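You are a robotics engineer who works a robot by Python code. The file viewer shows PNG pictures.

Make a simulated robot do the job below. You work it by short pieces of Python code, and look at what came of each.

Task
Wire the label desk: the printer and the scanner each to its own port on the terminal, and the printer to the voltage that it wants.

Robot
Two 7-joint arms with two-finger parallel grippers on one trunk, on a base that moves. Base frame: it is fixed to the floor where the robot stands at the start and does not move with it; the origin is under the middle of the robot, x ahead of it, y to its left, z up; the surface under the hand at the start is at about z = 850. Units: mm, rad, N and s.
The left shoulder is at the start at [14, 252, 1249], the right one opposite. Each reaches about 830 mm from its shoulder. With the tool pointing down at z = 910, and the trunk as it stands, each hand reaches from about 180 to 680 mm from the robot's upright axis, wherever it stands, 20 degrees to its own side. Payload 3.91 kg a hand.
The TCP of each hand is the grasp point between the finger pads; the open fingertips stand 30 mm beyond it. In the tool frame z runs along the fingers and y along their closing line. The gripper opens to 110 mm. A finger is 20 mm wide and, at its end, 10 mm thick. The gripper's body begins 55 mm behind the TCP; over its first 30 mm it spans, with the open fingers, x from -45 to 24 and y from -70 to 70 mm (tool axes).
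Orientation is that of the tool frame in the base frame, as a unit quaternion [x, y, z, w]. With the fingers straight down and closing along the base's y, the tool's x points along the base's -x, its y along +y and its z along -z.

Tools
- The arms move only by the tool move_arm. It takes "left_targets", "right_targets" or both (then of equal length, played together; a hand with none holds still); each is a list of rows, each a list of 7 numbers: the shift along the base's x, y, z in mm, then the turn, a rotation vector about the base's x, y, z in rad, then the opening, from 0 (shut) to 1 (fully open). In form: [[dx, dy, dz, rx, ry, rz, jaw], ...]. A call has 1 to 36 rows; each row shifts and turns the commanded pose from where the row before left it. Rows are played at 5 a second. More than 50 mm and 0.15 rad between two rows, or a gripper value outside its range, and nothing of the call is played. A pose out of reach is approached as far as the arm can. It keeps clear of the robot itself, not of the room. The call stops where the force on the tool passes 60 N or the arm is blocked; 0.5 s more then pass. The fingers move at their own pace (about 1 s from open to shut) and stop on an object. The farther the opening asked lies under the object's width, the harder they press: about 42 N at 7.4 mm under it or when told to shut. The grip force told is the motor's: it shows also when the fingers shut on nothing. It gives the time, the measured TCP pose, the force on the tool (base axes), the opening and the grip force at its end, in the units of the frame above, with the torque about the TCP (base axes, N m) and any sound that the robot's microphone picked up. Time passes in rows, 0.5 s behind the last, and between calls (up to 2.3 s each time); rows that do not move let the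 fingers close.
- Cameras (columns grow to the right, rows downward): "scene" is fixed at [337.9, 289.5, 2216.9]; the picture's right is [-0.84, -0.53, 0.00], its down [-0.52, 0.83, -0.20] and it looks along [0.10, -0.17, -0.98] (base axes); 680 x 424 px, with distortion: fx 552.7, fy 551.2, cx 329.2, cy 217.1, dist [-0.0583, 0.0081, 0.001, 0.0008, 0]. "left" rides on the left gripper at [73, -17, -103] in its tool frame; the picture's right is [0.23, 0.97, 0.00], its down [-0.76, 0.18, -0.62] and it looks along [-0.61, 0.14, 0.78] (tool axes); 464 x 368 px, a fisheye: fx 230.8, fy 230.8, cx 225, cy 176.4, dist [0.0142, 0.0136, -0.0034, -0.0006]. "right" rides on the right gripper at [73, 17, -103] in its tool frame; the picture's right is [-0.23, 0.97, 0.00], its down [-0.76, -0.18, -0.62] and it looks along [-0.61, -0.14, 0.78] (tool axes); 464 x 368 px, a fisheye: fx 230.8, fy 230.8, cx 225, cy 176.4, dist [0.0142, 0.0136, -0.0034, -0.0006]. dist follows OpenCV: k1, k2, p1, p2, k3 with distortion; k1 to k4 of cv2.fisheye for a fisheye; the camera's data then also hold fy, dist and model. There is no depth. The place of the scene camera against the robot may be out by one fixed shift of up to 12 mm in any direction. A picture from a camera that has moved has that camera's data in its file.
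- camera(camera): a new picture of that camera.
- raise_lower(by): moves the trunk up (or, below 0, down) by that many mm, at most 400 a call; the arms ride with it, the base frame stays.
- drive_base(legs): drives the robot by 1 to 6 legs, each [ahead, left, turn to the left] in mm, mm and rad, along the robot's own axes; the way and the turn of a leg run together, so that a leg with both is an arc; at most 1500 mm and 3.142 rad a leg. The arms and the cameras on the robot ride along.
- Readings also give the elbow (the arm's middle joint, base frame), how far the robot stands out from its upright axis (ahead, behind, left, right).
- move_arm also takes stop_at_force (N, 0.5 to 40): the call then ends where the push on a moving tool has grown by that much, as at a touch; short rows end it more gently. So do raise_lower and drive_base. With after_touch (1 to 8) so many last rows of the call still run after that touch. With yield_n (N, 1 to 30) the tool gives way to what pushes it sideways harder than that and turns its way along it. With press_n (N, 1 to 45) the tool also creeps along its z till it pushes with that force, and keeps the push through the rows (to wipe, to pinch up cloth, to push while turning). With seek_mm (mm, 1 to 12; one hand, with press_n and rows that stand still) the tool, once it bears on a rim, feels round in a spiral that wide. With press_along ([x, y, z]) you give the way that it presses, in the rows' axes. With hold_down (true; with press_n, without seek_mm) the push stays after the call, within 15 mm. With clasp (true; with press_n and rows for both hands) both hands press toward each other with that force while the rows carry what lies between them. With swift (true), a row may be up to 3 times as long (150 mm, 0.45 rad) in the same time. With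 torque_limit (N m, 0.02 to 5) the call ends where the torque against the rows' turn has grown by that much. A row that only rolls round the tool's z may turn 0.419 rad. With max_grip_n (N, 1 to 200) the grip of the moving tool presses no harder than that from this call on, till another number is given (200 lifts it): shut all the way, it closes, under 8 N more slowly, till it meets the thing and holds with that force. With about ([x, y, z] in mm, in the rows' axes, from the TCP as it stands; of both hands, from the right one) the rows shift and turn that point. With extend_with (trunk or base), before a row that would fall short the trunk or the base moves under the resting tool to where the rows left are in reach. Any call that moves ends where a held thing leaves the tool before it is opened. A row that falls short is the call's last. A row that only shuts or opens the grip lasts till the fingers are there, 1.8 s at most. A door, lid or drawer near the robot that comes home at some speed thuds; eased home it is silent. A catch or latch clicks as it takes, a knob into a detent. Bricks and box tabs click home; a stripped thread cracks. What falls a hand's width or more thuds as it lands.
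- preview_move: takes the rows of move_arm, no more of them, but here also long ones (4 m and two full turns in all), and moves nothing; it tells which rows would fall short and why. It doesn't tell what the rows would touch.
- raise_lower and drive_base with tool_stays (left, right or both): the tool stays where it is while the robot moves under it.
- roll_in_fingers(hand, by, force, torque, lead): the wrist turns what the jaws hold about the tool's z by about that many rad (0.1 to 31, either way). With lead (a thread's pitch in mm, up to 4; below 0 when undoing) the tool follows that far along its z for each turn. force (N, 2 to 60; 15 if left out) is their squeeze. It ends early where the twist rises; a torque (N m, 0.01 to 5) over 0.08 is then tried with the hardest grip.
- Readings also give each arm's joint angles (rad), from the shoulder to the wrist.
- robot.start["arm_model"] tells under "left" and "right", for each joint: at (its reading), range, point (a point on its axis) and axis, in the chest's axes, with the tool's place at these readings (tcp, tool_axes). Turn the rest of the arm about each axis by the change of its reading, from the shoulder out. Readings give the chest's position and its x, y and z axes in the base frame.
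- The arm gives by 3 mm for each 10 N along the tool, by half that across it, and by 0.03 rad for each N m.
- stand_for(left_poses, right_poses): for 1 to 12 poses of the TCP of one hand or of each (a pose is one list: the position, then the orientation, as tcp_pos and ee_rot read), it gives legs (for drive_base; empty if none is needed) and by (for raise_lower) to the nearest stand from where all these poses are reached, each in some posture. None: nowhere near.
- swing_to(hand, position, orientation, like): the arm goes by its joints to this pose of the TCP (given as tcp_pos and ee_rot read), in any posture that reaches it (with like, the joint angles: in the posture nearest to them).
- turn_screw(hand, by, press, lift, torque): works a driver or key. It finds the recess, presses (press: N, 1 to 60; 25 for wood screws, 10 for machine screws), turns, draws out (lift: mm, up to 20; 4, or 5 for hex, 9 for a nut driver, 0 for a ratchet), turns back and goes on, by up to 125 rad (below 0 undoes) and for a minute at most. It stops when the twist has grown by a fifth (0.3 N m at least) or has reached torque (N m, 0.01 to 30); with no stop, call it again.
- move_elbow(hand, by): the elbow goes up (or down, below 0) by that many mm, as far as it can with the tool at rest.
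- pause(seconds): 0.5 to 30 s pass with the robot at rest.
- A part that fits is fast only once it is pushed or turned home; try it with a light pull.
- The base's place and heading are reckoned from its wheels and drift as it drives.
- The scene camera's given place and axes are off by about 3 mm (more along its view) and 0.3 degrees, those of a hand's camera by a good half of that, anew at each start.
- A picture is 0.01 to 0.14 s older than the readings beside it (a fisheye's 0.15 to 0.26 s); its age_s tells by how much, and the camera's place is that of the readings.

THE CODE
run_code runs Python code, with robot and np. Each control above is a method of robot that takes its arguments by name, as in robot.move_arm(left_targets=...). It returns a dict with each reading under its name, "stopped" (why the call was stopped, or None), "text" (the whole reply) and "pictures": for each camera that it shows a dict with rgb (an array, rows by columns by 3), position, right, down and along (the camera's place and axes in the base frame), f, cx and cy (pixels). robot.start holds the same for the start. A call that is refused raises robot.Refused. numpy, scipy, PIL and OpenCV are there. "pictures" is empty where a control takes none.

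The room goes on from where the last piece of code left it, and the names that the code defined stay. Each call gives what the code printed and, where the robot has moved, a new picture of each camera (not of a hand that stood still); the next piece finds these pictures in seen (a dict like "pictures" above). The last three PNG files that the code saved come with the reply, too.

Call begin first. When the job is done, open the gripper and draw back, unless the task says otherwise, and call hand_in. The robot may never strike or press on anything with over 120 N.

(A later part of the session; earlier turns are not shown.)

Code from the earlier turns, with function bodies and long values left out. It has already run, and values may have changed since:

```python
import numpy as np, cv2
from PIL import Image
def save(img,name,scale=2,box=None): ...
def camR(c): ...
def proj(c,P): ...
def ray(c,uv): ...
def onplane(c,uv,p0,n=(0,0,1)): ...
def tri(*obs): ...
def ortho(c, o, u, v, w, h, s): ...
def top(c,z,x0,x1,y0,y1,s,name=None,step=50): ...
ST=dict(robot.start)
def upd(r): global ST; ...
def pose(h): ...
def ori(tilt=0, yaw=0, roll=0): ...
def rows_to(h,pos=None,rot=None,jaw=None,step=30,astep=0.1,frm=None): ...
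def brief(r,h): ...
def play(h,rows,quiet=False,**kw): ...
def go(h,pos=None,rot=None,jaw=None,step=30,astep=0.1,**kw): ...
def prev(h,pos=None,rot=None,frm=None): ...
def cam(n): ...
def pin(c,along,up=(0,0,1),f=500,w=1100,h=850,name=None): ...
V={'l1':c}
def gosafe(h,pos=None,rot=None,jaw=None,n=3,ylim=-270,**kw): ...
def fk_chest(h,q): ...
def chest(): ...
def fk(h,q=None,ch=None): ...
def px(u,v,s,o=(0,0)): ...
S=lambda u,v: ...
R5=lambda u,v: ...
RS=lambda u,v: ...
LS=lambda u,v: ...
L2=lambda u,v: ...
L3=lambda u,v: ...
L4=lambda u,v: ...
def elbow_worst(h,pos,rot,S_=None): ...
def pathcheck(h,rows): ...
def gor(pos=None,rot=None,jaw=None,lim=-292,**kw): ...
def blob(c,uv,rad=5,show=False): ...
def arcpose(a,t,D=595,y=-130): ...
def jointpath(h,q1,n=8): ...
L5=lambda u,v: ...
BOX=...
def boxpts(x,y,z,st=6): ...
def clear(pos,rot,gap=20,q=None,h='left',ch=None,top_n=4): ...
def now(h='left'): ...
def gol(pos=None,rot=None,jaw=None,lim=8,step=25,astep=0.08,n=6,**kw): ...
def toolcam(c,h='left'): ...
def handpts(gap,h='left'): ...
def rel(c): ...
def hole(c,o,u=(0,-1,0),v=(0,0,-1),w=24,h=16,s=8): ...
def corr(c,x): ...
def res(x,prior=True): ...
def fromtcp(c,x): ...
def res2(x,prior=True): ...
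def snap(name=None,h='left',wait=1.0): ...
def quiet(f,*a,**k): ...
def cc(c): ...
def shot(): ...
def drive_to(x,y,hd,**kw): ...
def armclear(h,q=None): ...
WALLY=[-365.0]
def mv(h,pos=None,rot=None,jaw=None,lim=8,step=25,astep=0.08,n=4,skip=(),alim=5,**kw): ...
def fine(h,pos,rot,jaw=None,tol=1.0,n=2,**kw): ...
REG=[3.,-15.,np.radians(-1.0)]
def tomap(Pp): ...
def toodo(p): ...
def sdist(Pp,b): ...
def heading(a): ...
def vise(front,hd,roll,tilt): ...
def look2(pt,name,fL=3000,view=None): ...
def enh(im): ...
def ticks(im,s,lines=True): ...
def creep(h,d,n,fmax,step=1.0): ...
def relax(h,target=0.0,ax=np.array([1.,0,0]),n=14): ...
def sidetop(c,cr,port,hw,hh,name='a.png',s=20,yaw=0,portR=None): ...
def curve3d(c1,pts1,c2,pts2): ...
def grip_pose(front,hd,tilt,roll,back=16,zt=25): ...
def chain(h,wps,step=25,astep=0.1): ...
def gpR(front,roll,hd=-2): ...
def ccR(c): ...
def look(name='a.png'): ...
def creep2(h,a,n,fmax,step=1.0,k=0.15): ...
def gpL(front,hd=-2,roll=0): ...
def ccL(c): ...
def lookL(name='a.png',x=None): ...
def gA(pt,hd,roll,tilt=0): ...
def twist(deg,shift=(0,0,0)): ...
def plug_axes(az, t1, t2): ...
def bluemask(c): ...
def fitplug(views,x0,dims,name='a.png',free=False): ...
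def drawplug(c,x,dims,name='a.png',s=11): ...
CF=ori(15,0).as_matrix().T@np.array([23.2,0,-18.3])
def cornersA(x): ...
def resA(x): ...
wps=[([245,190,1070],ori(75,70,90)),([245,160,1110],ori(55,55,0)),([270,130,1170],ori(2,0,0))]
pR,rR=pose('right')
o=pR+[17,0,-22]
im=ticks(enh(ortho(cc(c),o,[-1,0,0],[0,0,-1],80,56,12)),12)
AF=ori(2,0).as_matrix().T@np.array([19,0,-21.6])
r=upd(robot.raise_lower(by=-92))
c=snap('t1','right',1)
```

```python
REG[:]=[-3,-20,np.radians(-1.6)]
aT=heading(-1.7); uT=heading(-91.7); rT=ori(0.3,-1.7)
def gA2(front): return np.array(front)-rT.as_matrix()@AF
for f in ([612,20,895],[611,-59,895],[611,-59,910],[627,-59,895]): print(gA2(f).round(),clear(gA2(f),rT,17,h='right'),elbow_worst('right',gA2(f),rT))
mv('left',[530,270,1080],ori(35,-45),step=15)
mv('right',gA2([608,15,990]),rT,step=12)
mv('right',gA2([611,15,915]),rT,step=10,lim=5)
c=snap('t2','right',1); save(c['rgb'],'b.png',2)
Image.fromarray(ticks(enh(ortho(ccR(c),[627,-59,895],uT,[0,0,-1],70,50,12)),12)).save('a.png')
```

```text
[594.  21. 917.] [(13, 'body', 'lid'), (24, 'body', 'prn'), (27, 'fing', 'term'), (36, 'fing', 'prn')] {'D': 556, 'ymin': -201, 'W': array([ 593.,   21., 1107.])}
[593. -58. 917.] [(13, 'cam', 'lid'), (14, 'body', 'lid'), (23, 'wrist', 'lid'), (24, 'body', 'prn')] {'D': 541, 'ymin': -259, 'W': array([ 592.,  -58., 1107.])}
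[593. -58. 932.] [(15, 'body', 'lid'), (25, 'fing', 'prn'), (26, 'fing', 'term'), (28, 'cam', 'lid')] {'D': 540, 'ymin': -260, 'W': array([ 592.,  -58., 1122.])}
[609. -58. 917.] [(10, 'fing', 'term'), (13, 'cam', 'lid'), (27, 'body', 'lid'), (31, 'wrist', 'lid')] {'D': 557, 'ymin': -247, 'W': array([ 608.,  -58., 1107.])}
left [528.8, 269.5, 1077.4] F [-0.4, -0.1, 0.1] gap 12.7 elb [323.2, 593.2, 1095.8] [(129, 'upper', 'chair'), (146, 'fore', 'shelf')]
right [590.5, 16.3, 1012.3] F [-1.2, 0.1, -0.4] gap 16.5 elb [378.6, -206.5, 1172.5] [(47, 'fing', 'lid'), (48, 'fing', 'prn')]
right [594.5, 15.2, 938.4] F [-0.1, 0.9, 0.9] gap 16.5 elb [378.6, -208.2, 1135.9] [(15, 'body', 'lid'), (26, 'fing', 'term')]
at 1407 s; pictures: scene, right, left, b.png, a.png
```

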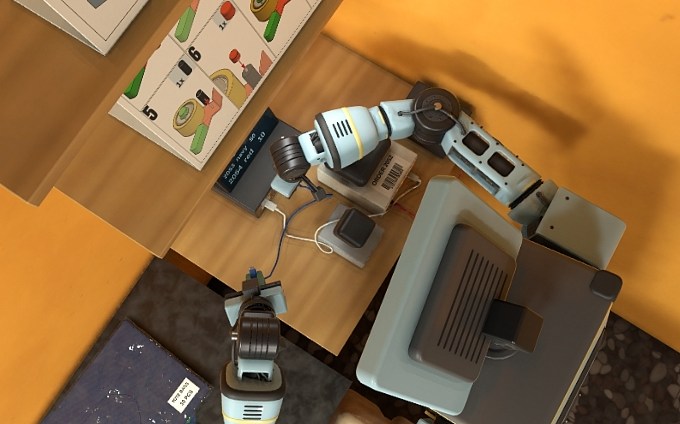

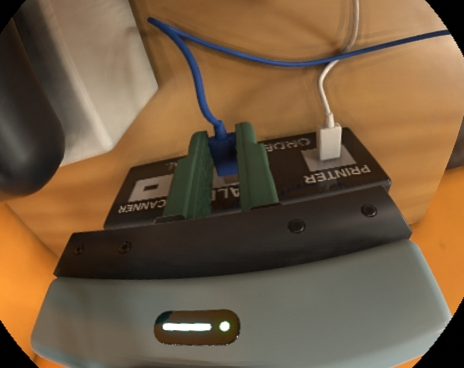

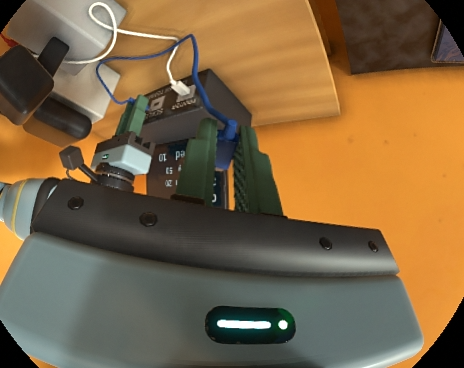

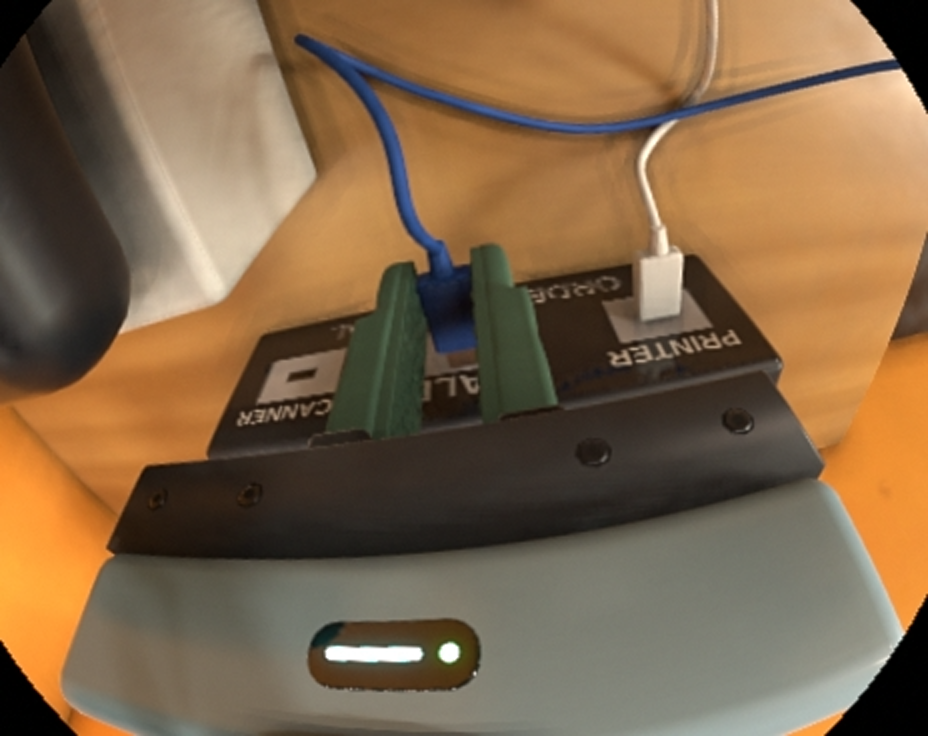

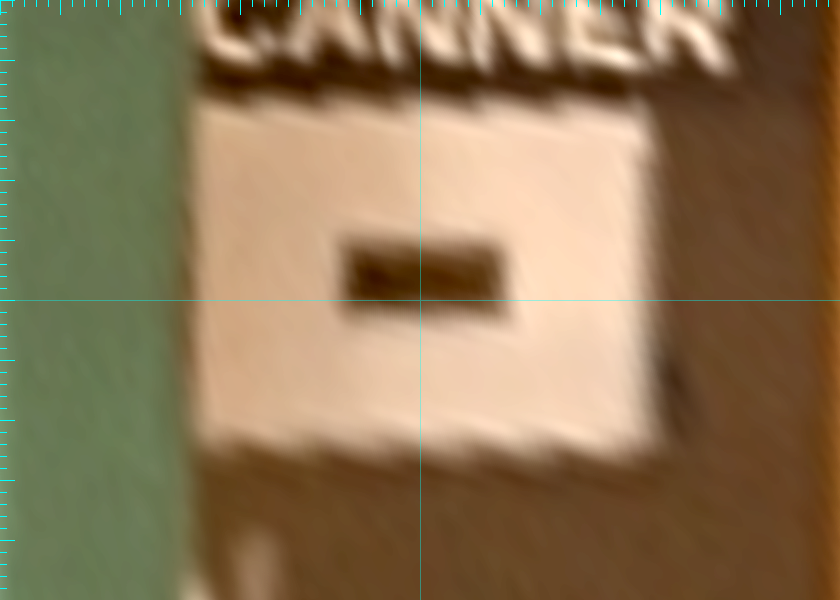

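```python
mv('right',gA2([612,-25,905]),rT,step=8,lim=5,stop_at_force=4)
mv('right',gA2([612,-59,895]),rT,step=8,lim=5,stop_at_force=4); fine('right',gA2([612,-59,895]),rT)
def lookA(name='a.png',x=628.7):
    c=ccR(snap('pp','right',0.7)); pR,rR=c['tcp']; M=rR.as_matrix(); fr=pR+M@AF; tip=fr+9.2*aT; t2=tip+aT*(x-tip[0])
    im=ticks(enh(ortho(c,t2,uT,[0,0,-1],60,50,14)),14); cv2.rectangle(im,(420-84,350-31),(420+84,350+31),(0,255,255),1)
    q=np.array([tip+sg*6*uT+[0,0,2.25] for sg in(-1,1)]); o=np.array(c['position'])
    q=[o+(p-o)*((t2-o)@aT)/((p-o)@aT) for p in q]; q=[(int(420+14*(p-t2)@uT),int(350-14*(p-t2)[2])) for p in q]; cv2.line(im,q[0],q[1],(255,0,255),1)
    Image.fromarray(im).save(name); print('tip',tip.round(1))
lookA()
```

```text
right [590.9, -24.1, 925.5] F [-0.1, 0.0, -0.3] gap 16.5 elb [368.1, -237.8, 1133.7] [(12, 'body', 'lid'), (22, 'fing', 'prn')]
right [595.0, -61.4, 917.0] F [-0.4, 0.7, -0.2] gap 16.5 elb [358.9, -258.6, 1127.9] [(13, 'cam', 'lid'), (15, 'body', 'lid')]
right fine [592.7, -58.2, 918.6] [0.4, -0.7, -0.7]
tip [620.4 -59.3 896.6]
at 1415 s; pictures: scene, right, a.png
```

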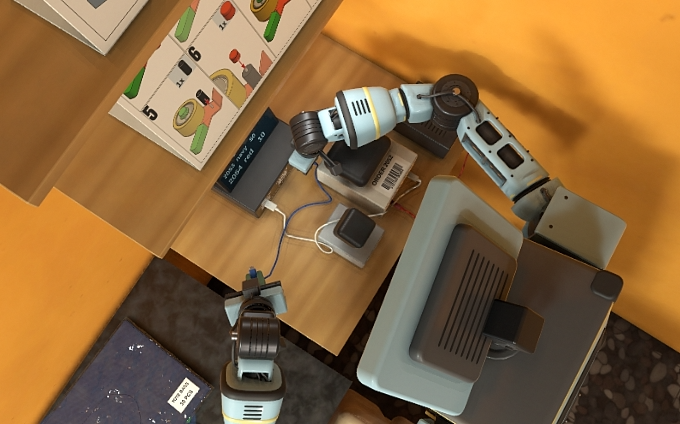

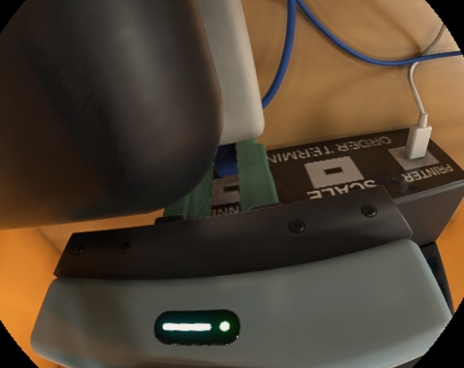

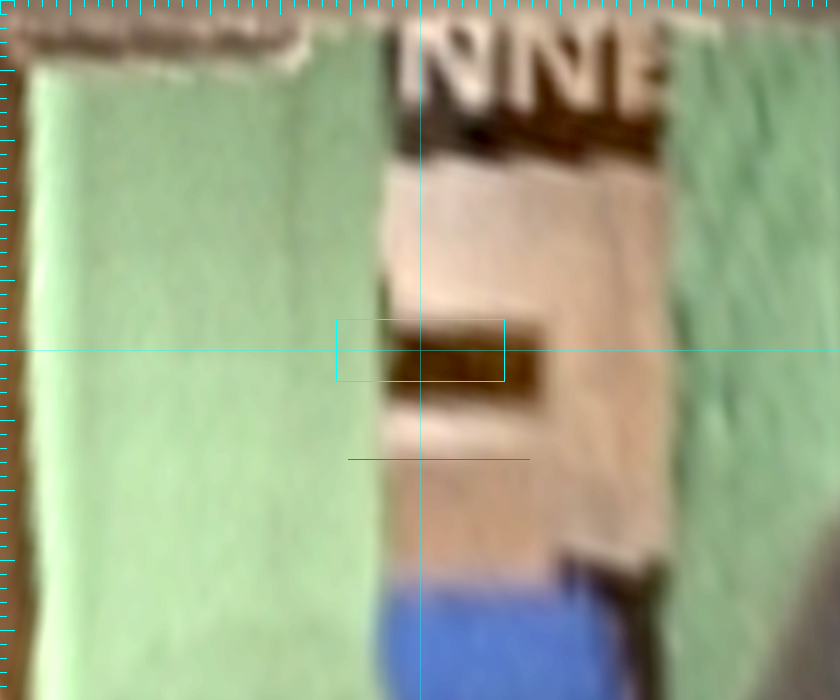

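```python
play('right',[list(1.3*uT+[0,0,-1.0]+3*aT)+[0,0,0,0]]+[[0]*7]*3,quiet=True)
lookA('a.png')
r=creep2('right',aT,9,3.0,1.0)
lookA('b.png')
```

```text
tip [623.6 -60.5 893.4]
1.0 [599.0, -58.2, 916.5] [0.1 0.2 0.1] [0.01, 0.0, -0.01] []
2.0 [597.9, -60.2, 917.9] [0.2 0.2 0.4] [0.04, 0.02, -0.03] []
3.0 [600.0, -58.8, 917.3] [-0.1  0.3 -0.4] [0.01, 0.0, -0.02] []
4.0 [601.7, -58.2, 916.9] [-0.1  0.2 -0.1] [-0.02, -0.01, 0.01] []
5.0 [602.0, -57.8, 916.9] [-1.5 -0.5  0. ] [-0.01, 0.06, -0.04] []
6.0 [602.1, -57.8, 916.9] [-3.8  0.3 -0. ] [-0.02, 0.09, 0.02] []
tip [629.7 -58.6 894.8]
at 1422 s; pictures: scene, right, a.png, b.png
```

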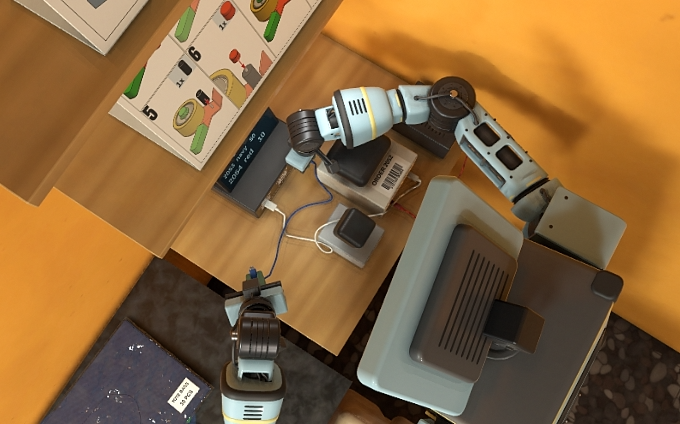

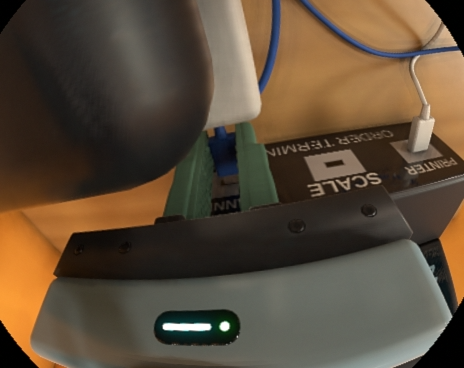

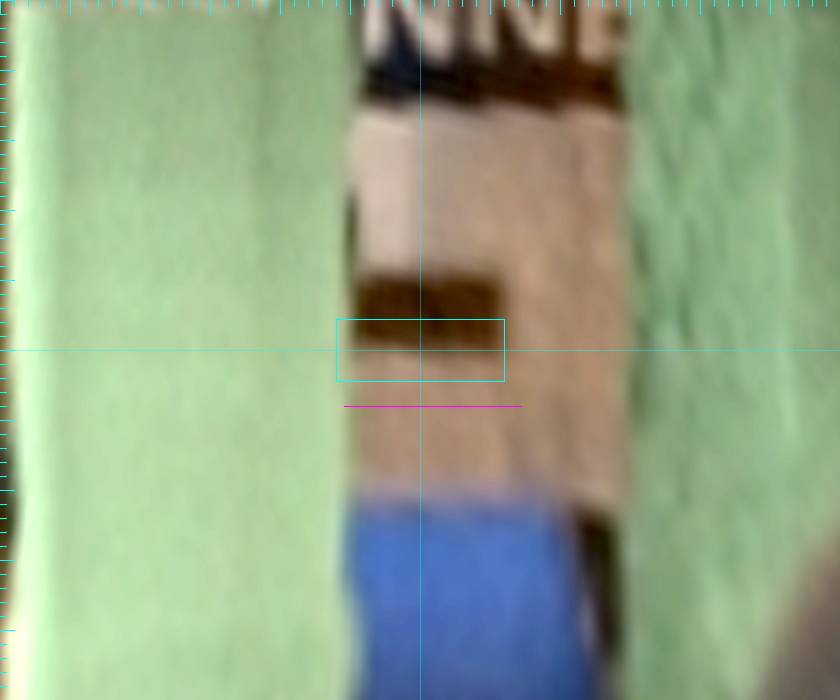

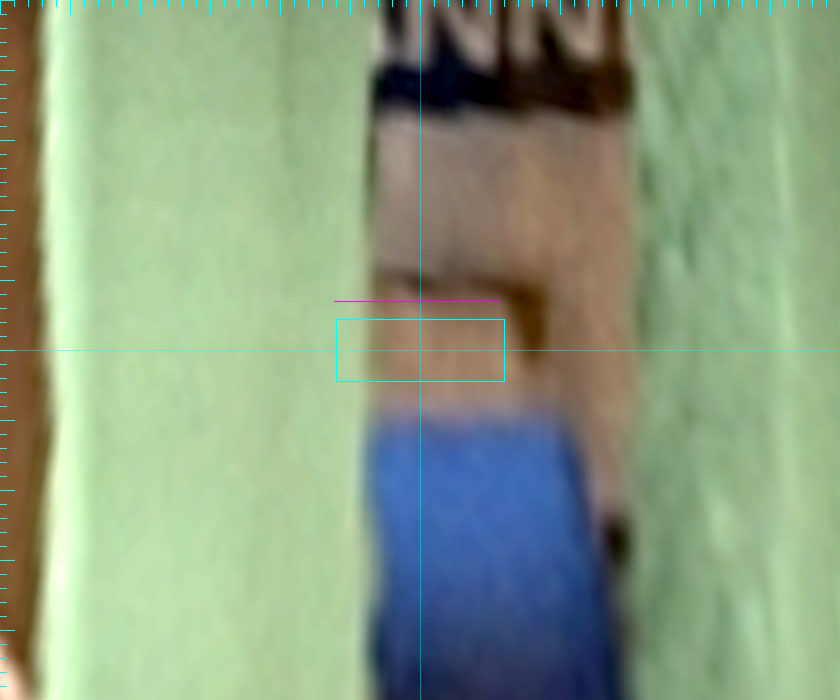

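```python
play('right',[list(-2.5*aT)+[0,0,0,0]]+[[0]*7]*2,quiet=True)
play('right',[list(1.4*uT)+[0,0,0,0]]+[[0]*7]*3,quiet=True)
r=creep2('right',aT,6,4.0,0.8)
lookA('b.png',x=629.5)
```

```text
0.8 [601.1, -59.4, 916.1] [-0.7  0.6 -2. ] [0.04, 0.08, 0.03] []
1.6 [602.7, -59.8, 916.8] [-1.7  0.4 -0.9] [0.03, 0.02, -0.04] []
2.4000000000000004 [603.0, -59.6, 916.8] [-2.  -0.5 -0.1] [-0.01, 0.06, -0.06] []
3.2 [603.2, -59.7, 916.8] [-2.8 -1.  -1.8] [-0.02, 0.12, -0.03] []
4.0 [603.5, -60.6, 917.8] [-4.2 -1.5 -0.3] [-0.01, 0.06, -0.04] []
tip [631.1 -61.6 895.7]
at 1429 s; pictures: scene, b.png
```

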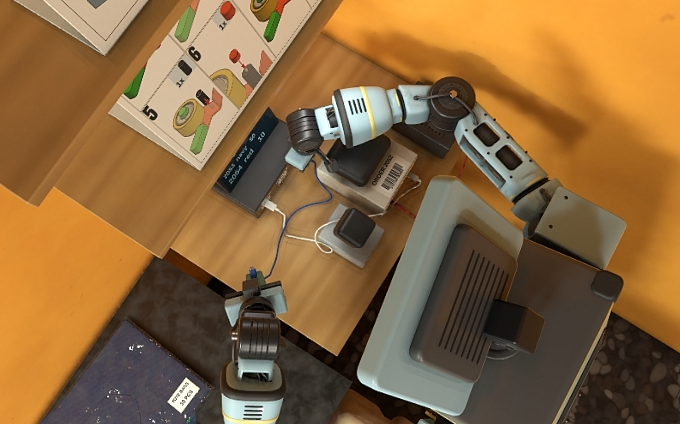

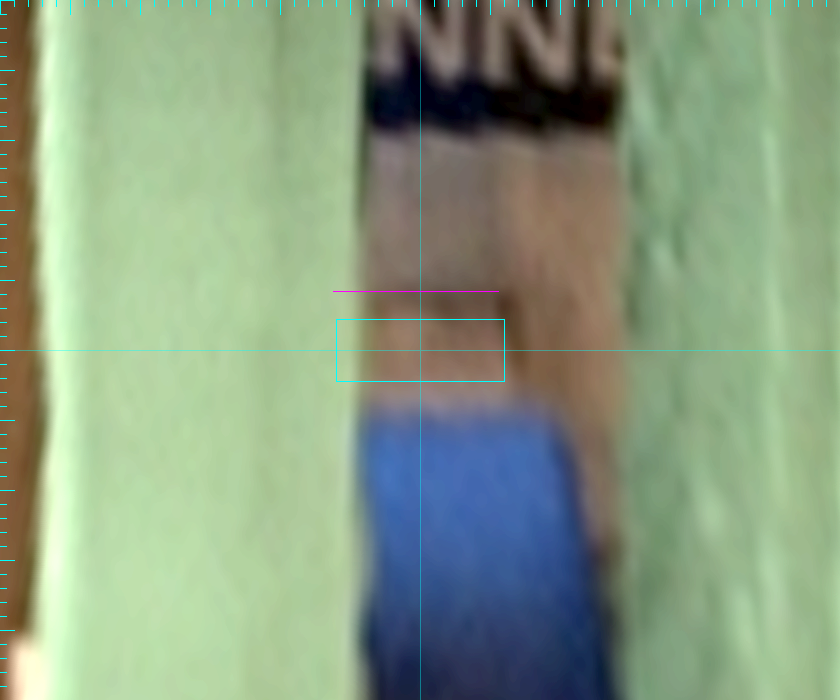

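```python
r=creep2('right',aT,16,13.0,0.8,k=0.2)
lookA('b.png',x=629.5)
```

```text
0.8 [603.8, -60.7, 917.9] [-5.7 -0.4 -0.3] [-0.01, 0.09, -0.02] []
1.6 [603.8, -60.7, 917.9] [-6.5 -0.4  0.1] [0.03, 0.1, -0.01] []
2.4000000000000004 [604.8, -61.0, 916.6] [-6.4 -1.6  0.1] [-0.07, 0.14, -0.08] []
3.2 [605.3, -61.0, 916.6] [-7.7 -1.   0.3] [-0.05, 0.21, -0.07] []
4.0 [606.1, -59.8, 917.7] [-9.  -0.7  0. ] [0.03, 0.17, -0.02] []
4.8 [606.3, -59.8, 917.7] [-9.  -0.2  0.2] [-0.01, 0.17, -0.04] []
5.6 [608.4, -59.4, 917.2] [-8.  -0.3 -0.1] [0.02, 0.17, 0.0] []
6.3999999999999995 [609.1, -60.2, 916.2] [-8.4 -0.1  0.1] [-0.01, 0.19, -0.05] []
7.199999999999999 [609.1, -60.2, 916.2] [-8.3 -0.3  0.1] [-0.02, 0.17, -0.06] []
7.999999999999999 [608.8, -60.3, 917.1] [-8.1 -0.3  0.1] [0.0, 0.18, -0.02] ['heard: snap']
tip [636.4 -61.1 894.9]
at 1439 s; pictures: scene, right, b.png
```

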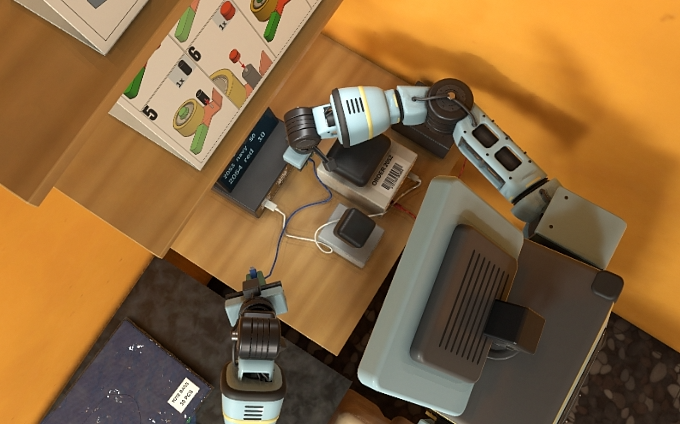

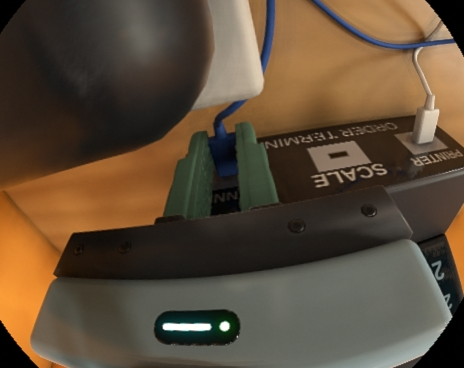

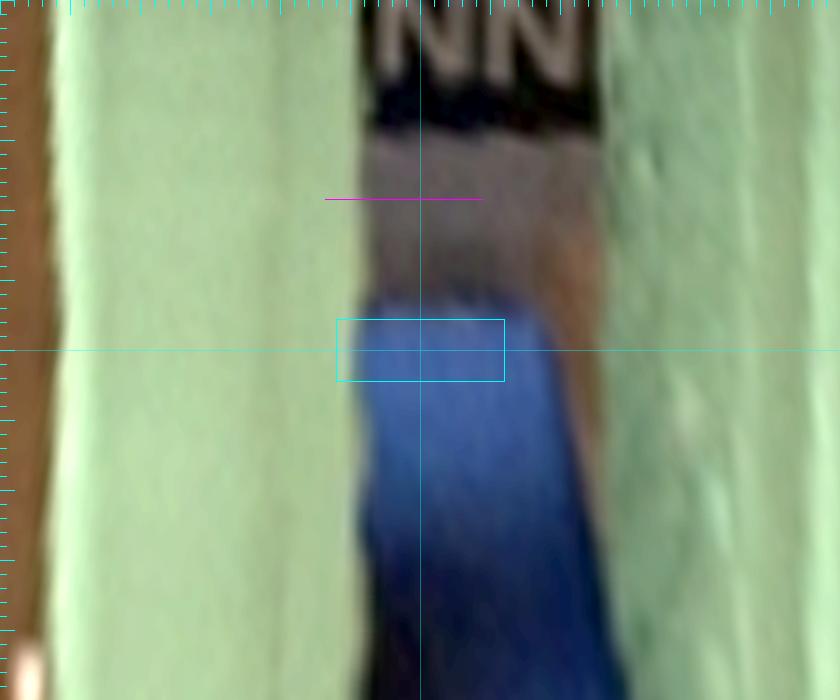

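```python
r=creep2('right',aT,7,11.5,0.6)
for i in range(16):
    r=play('right',[list(-0.6*aT)+[0,0,0,0]]+[[0]*7]*3,quiet=True); F=np.array(r['right_mean force'])
    print(i,r['right_tcp_pos'],F.round(1),[l for l in r['text'].split('\n') if 'heard' in l])
    if F@aT>2.0: break
r=play('right',[list(1.5*aT)+[0,0,0,0]]+[[0]*7]*3,quiet=True); print(r['right_mean force'],r['right_tcp_pos'])
r=play('right',[[0,0,0,0,0,0,0.25]]*5,quiet=True); print(r['right_finger_gap'],r['right_wrist_force'])
pR,rR=pose('right')
mv('right',pR+[0,0,30],rR,lim=-5,step=6,stop_at_force=4)
mv('right',pR+[-2,25,110],rR,lim=3,step=12)
c=snap('t5','right',0.7); save(c['rgb'],'a.png',4,(120,40,380,200))
```

```text
0.6 [609.3, -60.3, 917.2] [-8.1 -0.3 -1.2] [0.0, 0.19, -0.01] []
1.2 [610.1, -59.6, 916.0] [-8.6  0.5  0.2] [0.02, 0.17, 0.04] []
1.7999999999999998 [610.2, -59.6, 916.0] [-10.7   1.    0. ] [0.03, 0.21, -0.02] []
2.4 [610.2, -59.6, 916.0] [-10.    0.5   0.4] [0.03, 0.22, -0.03] []
3.0 [610.3, -59.5, 916.1] [-12.9   0.    0.2] [-0.01, 0.24, -0.04] []
0 [610.2, -59.5, 916.0] [-11.1  -0.1   2.2] []
1 [610.2, -59.5, 916.0] [-10.8   0.4   1.7] []
2 [610.2, -59.5, 916.0] [-10.1  -0.7   0.6] []
3 [610.2, -59.4, 915.9] [-6.2 -1.3  1.5] []
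4 [610.2, -59.4, 915.9] [-6.6 -1.2  1.7] []
5 [610.1, -59.5, 915.8] [-5.  -0.2  1.5] []
6 [610.1, -59.6, 915.8] [-3.6  2.1  1.1] []
7 [610.1, -59.6, 915.8] [-2.   1.7 -0.9] []
8 [610.1, -59.6, 915.8] [-1.8  1.6 -0.2] []
9 [610.0, -59.6, 915.8] [ 0.5  3.1 -1.1] []
10 [610.0, -59.6, 915.7] [0.  2.6 0.7] []
11 [610.0, -59.6, 915.7] [ 4.4  2.4 -1.1] []
[2.19, 1.89, -0.48] [610.0, -59.6, 915.7]
27.8 [-0.3, 0.1, 0.2]
right [609.9, -61.4, 945.1] F [-0.6, 0.6, -0.1] gap 27.8 elb [364.7, -248.3, 1143.1] [(9, 'fing', 'term'), (34, 'body', 'lid')]
right [606.4, -34.9, 1025.4] F [0.0, 0.8, 0.8] gap 27.8 elb [369.1, -232.2, 1184.5] [(43, 'fing', 'lid'), (57, 'body', 'screen')]
at 1462 s; pictures: scene, right, a.png
```

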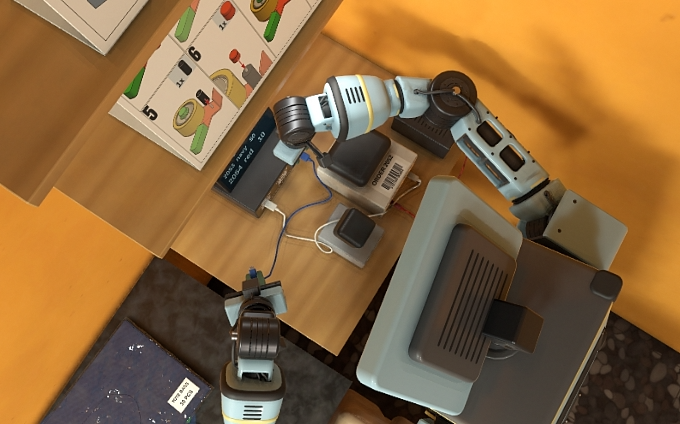

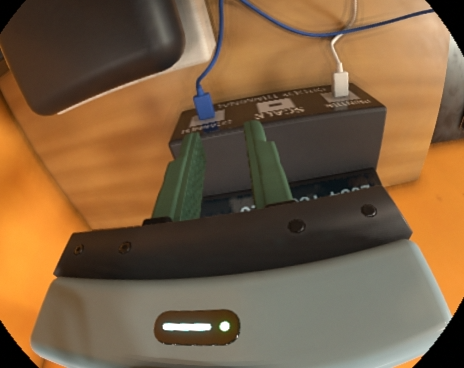

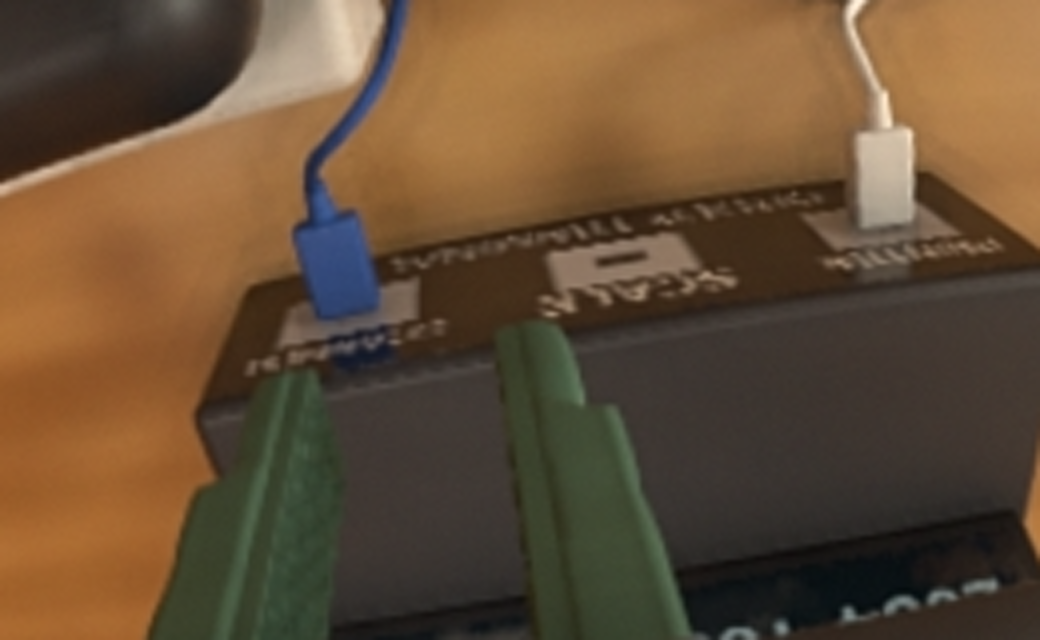

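```python
mv('right',[575,10,1100],ori(3,0),jaw=0.0,step=20)
drive_to(-135,150,-0.024)
print(pose('right')[0],pose('left')[0],now('right'),now('left'))
mv('left',[415,240,1060],ori(50,-80),step=15)
c=cc(snap('sc1','left',1)); save(c['rgb'],'a.png',2)
im=ortho(c,[420,100,960],heading(180-1.7),[0,0,-1],240,220,4).copy()
for x in range(300,541,20): cv2.line(im,(int((540-x)*4),0),(int((540-x)*4),880),(0,255,255),1); cv2.putText(im,str(x),(int((540-x)*4)+2,12),0,0.45,(0,0,0),1)
for z in range(860,1071,20): cv2.line(im,(0,int((1070-z)*4)),(960,int((1070-z)*4)),(0,255,255),1); cv2.putText(im,str(z),(2,int((1070-z)*4)-2),0,0.45,(0,0,0),1)
Image.fromarray(im).save('b.png'); print(c['position'])
top(ccR(snap('sc2','right',0)),1025,330,510,-30,150,4,'c.png',step=20)
```

```text
right [577.4, 10.4, 1100.7] F [-0.7, -1.2, 0.3] gap 0.0 elb [370.8, -216.0, 1221.2] [(24, 'fore', 'shelf'), (32, 'wrist', 'shelf')]
drive None [-133.4, 152.4, -0.023] dt 1.9 [622.0, 284.0, 543.0, 413.0] []
[ 436.    21.9 1098.4] [ 388.8  282.3 1076.7] [(24, 'fing', 'head'), (90, 'fing', 'lid'), (104, 'fore', 'wallR'), (108, 'body', 'head')] [(101, 'upper', 'chair'), (109, 'fore', 'chair'), (151, 'fing', 'head'), (170, 'body', 'head')]
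left [414.8, 240.8, 1059.9] F [0.1, 0.4, -0.2] gap 12.7 elb [190.0, 581.4, 1050.3] [(70, 'upper', 'chair'), (79, 'fore', 'chair')]
[ 377.2924134   359.84178256 1072.872444  ]
at 1470 s; pictures: scene, right, left, a.png, b.png, c.png
```

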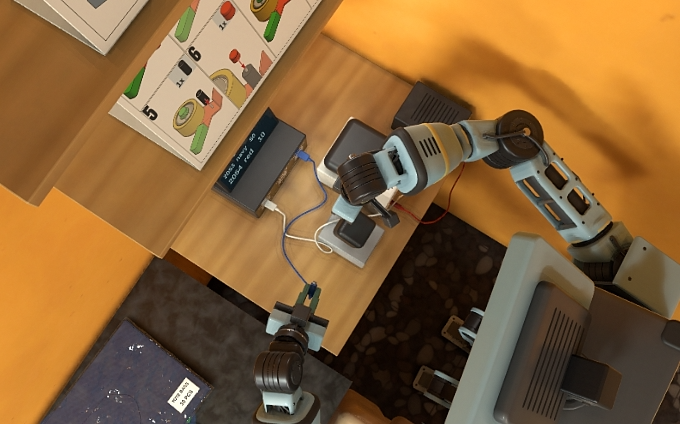

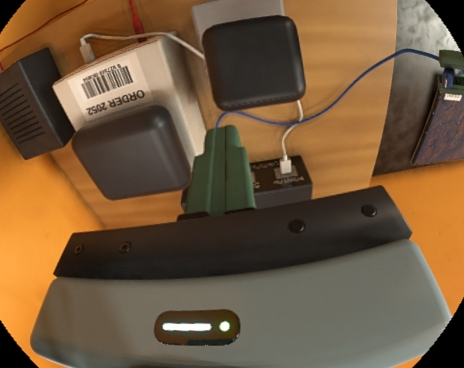

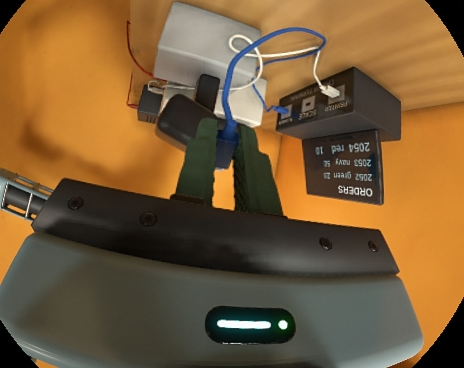

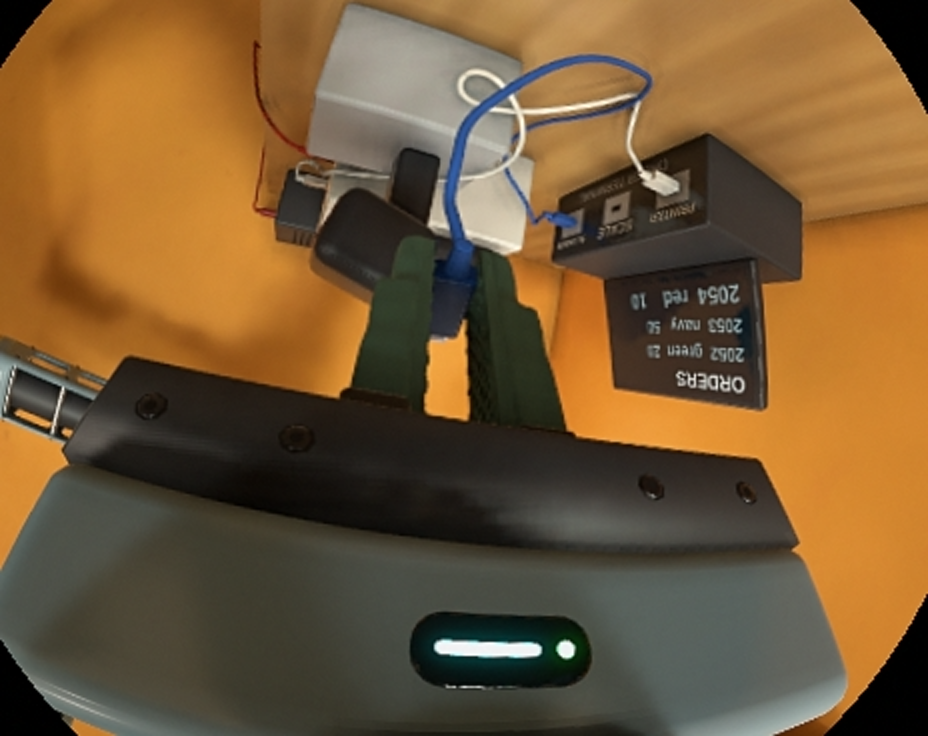

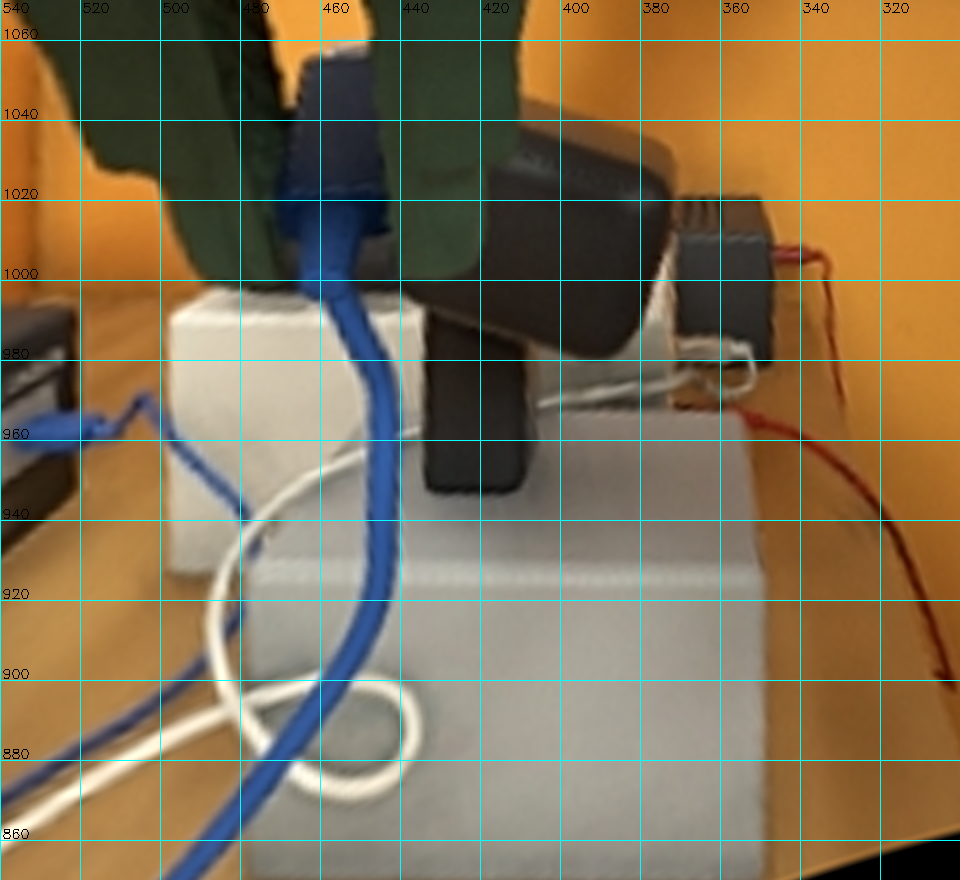

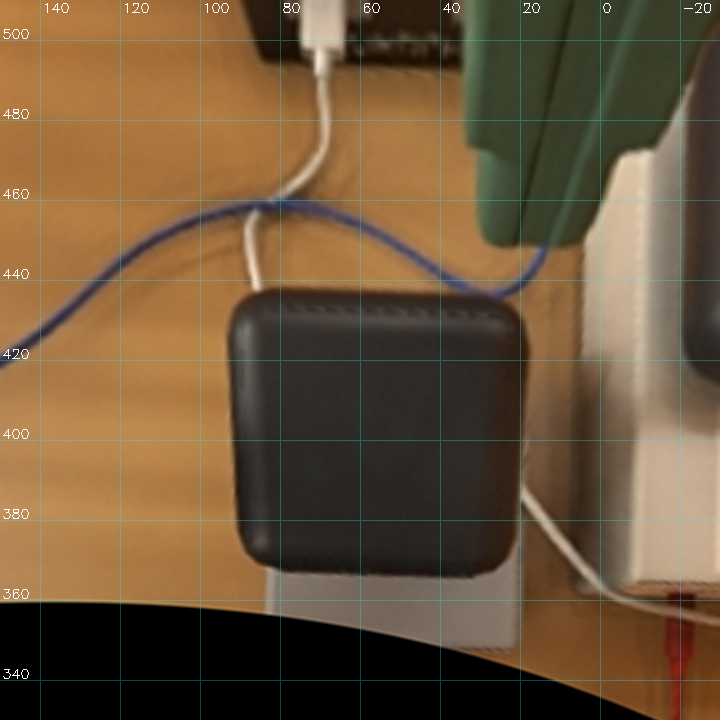

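```python
BOX['scn']=[350,480,28,125,848,930]; BOX['head']=[372,451,38,116,930,1049]; REG[:]=[-3,-22,np.radians(-1.6)]
rC=ori(15,-1.7)
def gC(front): return np.array(front)-rC.as_matrix()@CF
print(chain('left',[([330,215,1020],ori(25,-30)),(gC([315,150,950]),rC),(gC([325,58,897]),rC),(gC([355,58,895]),rC)]))
print(clear(gC([349,58,895]),rC,13,h='left',top_n=5))
mv('right',[476,56,1100],ori(0,0),step=15)
mv('right',[474,56,1020],ori(0,-1.7),step=10,stop_at_force=4)
r=creep2('right',-aT,22,1.2,1.0)
```

```text
([10, 16, 21, 23], 'every row is in reach', None)
[(6, 'fing', 'scn'), (16, 'body', 'head'), (23, 'wrist', 'head'), (33, 'fing', 'desk'), (38, 'fing', 'head')]
right [475.3, 55.1, 1100.3] F [0.4, -0.5, 0.2] gap 0.0 elb [238.6, -132.8, 1221.2] [(26, 'fing', 'head'), (79, 'fore', 'shelf')]
right [475.9, 55.7, 1021.3] F [-0.9, 0.9, -1.0] gap 0.0 elb [244.0, -148.7, 1183.2] [(16, 'fing', 'head'), (27, 'body', 'head')]
1.0 [475.7, 56.7, 1020.6] [ 0.1 -0.1 -0.1] [0.01, 0.0, -0.02] []
2.0 [473.4, 56.2, 1019.4] [ 0.2 -0.1 -0.1] [0.0, -0.01, 0.01] []
3.0 [473.3, 56.3, 1019.8] [-0.2  0.   0.4] [0.0, -0.03, -0.01] []
4.0 [470.5, 56.2, 1019.9] [-0.1  0.1 -0. ] [0.0, 0.03, 0.02] []
5.0 [470.7, 54.3, 1020.9] [-0.5 -0.1  0. ] [-0.04, -0.02, -0.01] []
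6.0 [469.5, 56.3, 1020.9] [-0.1  0.3  0.2] [0.0, 0.02, 0.02] []
7.0 [469.1, 56.2, 1021.1] [-0.1 -0.1 -0.1] [0.01, -0.02, 0.02] []
8.0 [467.8, 57.5, 1021.8] [0.  0.1 0.2] [0.01, -0.01, 0.01] []
9.0 [465.6, 55.9, 1021.5] [-0.1 -0.3 -0.2] [0.01, -0.02, -0.01] []
10.0 [465.6, 56.0, 1021.5] [-0.1  0.3 -0.2] [0.0, 0.0, 0.01] []
11.0 [465.0, 55.9, 1022.1] [ 0.2  0.1 -0.4] [0.0, -0.01, 0.01] []
12.0 [464.5, 56.1, 1020.8] [ 0.   0.1 -0.1] [0.0, 0.02, -0.02] []
13.0 [464.5, 56.2, 1020.9] [-0.3  0.  -0.2] [0.02, 0.01, 0.02] []
14.0 [460.6, 55.8, 1022.1] [-0.1  0.2  0. ] [0.0, 0.02, 0.02] []
15.0 [460.5, 56.6, 1021.7] [0.2 0.2 0.1] [-0.03, -0.01, 0.04] []
16.0 [460.5, 56.6, 1021.7] [-0.3  0.2  0.3] [0.01, 0.03, 0.01] []
17.0 [460.2, 56.6, 1022.0] [4.  0.  1.4] [0.0, -0.15, 0.0] []
at 1491 s; pictures: scene, right
```

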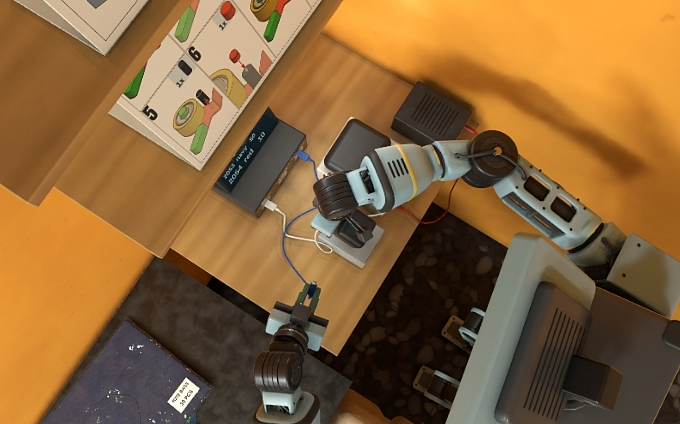

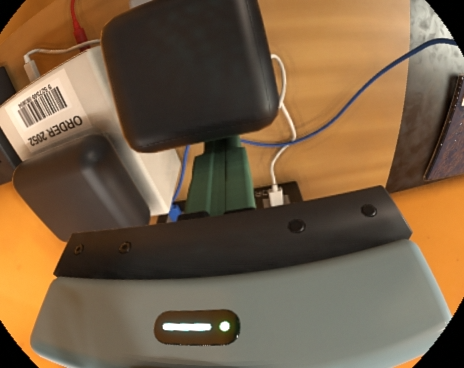

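```python
play('right',[list(2.5*aT)+[0,0,0,0]]+[[0]*7]*2,quiet=True); print(ST['right_wrist_force'])
mv('left',[330,215,1010],ori(25,-30),step=15)
mv('left',gC([312,160,935]),rC,step=12,stop_at_force=4)
c=snap('u1','left',0.8); save(c['rgb'],'a.png',2)
mv('left',gC([312,100,915]),rC,step=10,stop_at_force=4)
c=snap('u2','left',0.8); save(c['rgb'],'b.png',2); print(ST['right_wrist_force'],ST['right_tcp_pos'])
Image.fromarray(np.vstack([ticks(enh(ortho(cc(V[k]),[349,58,895],uT,[0,0,-1],80,40,10)),10) for k in('u1','u2')])).save('c.png')
```

```text
[0.8, 0.1, -1.3]
left [330.0, 213.9, 1011.0] F [0.7, -0.7, 0.5] gap 12.7 elb [223.5, 540.4, 1076.2] [(84, 'body', 'head'), (91, 'upper', 'chair')]
left [289.1, 161.5, 953.8] F [0.9, -0.1, -0.1] gap 12.7 elb [246.4, 469.5, 1087.4] [(56, 'body', 'head'), (57, 'fing', 'scn')]
left [289.1, 99.6, 932.3] F [-1.0, -0.2, -0.7] gap 12.7 elb [256.5, 405.1, 1079.4] [(44, 'fing', 'scn'), (52, 'fing', 'desk')]
[-0.5, 1.0, 0.6] [461.3, 56.2, 1020.3]
at 1506 s; pictures: scene, left, a.png, b.png, c.png
```

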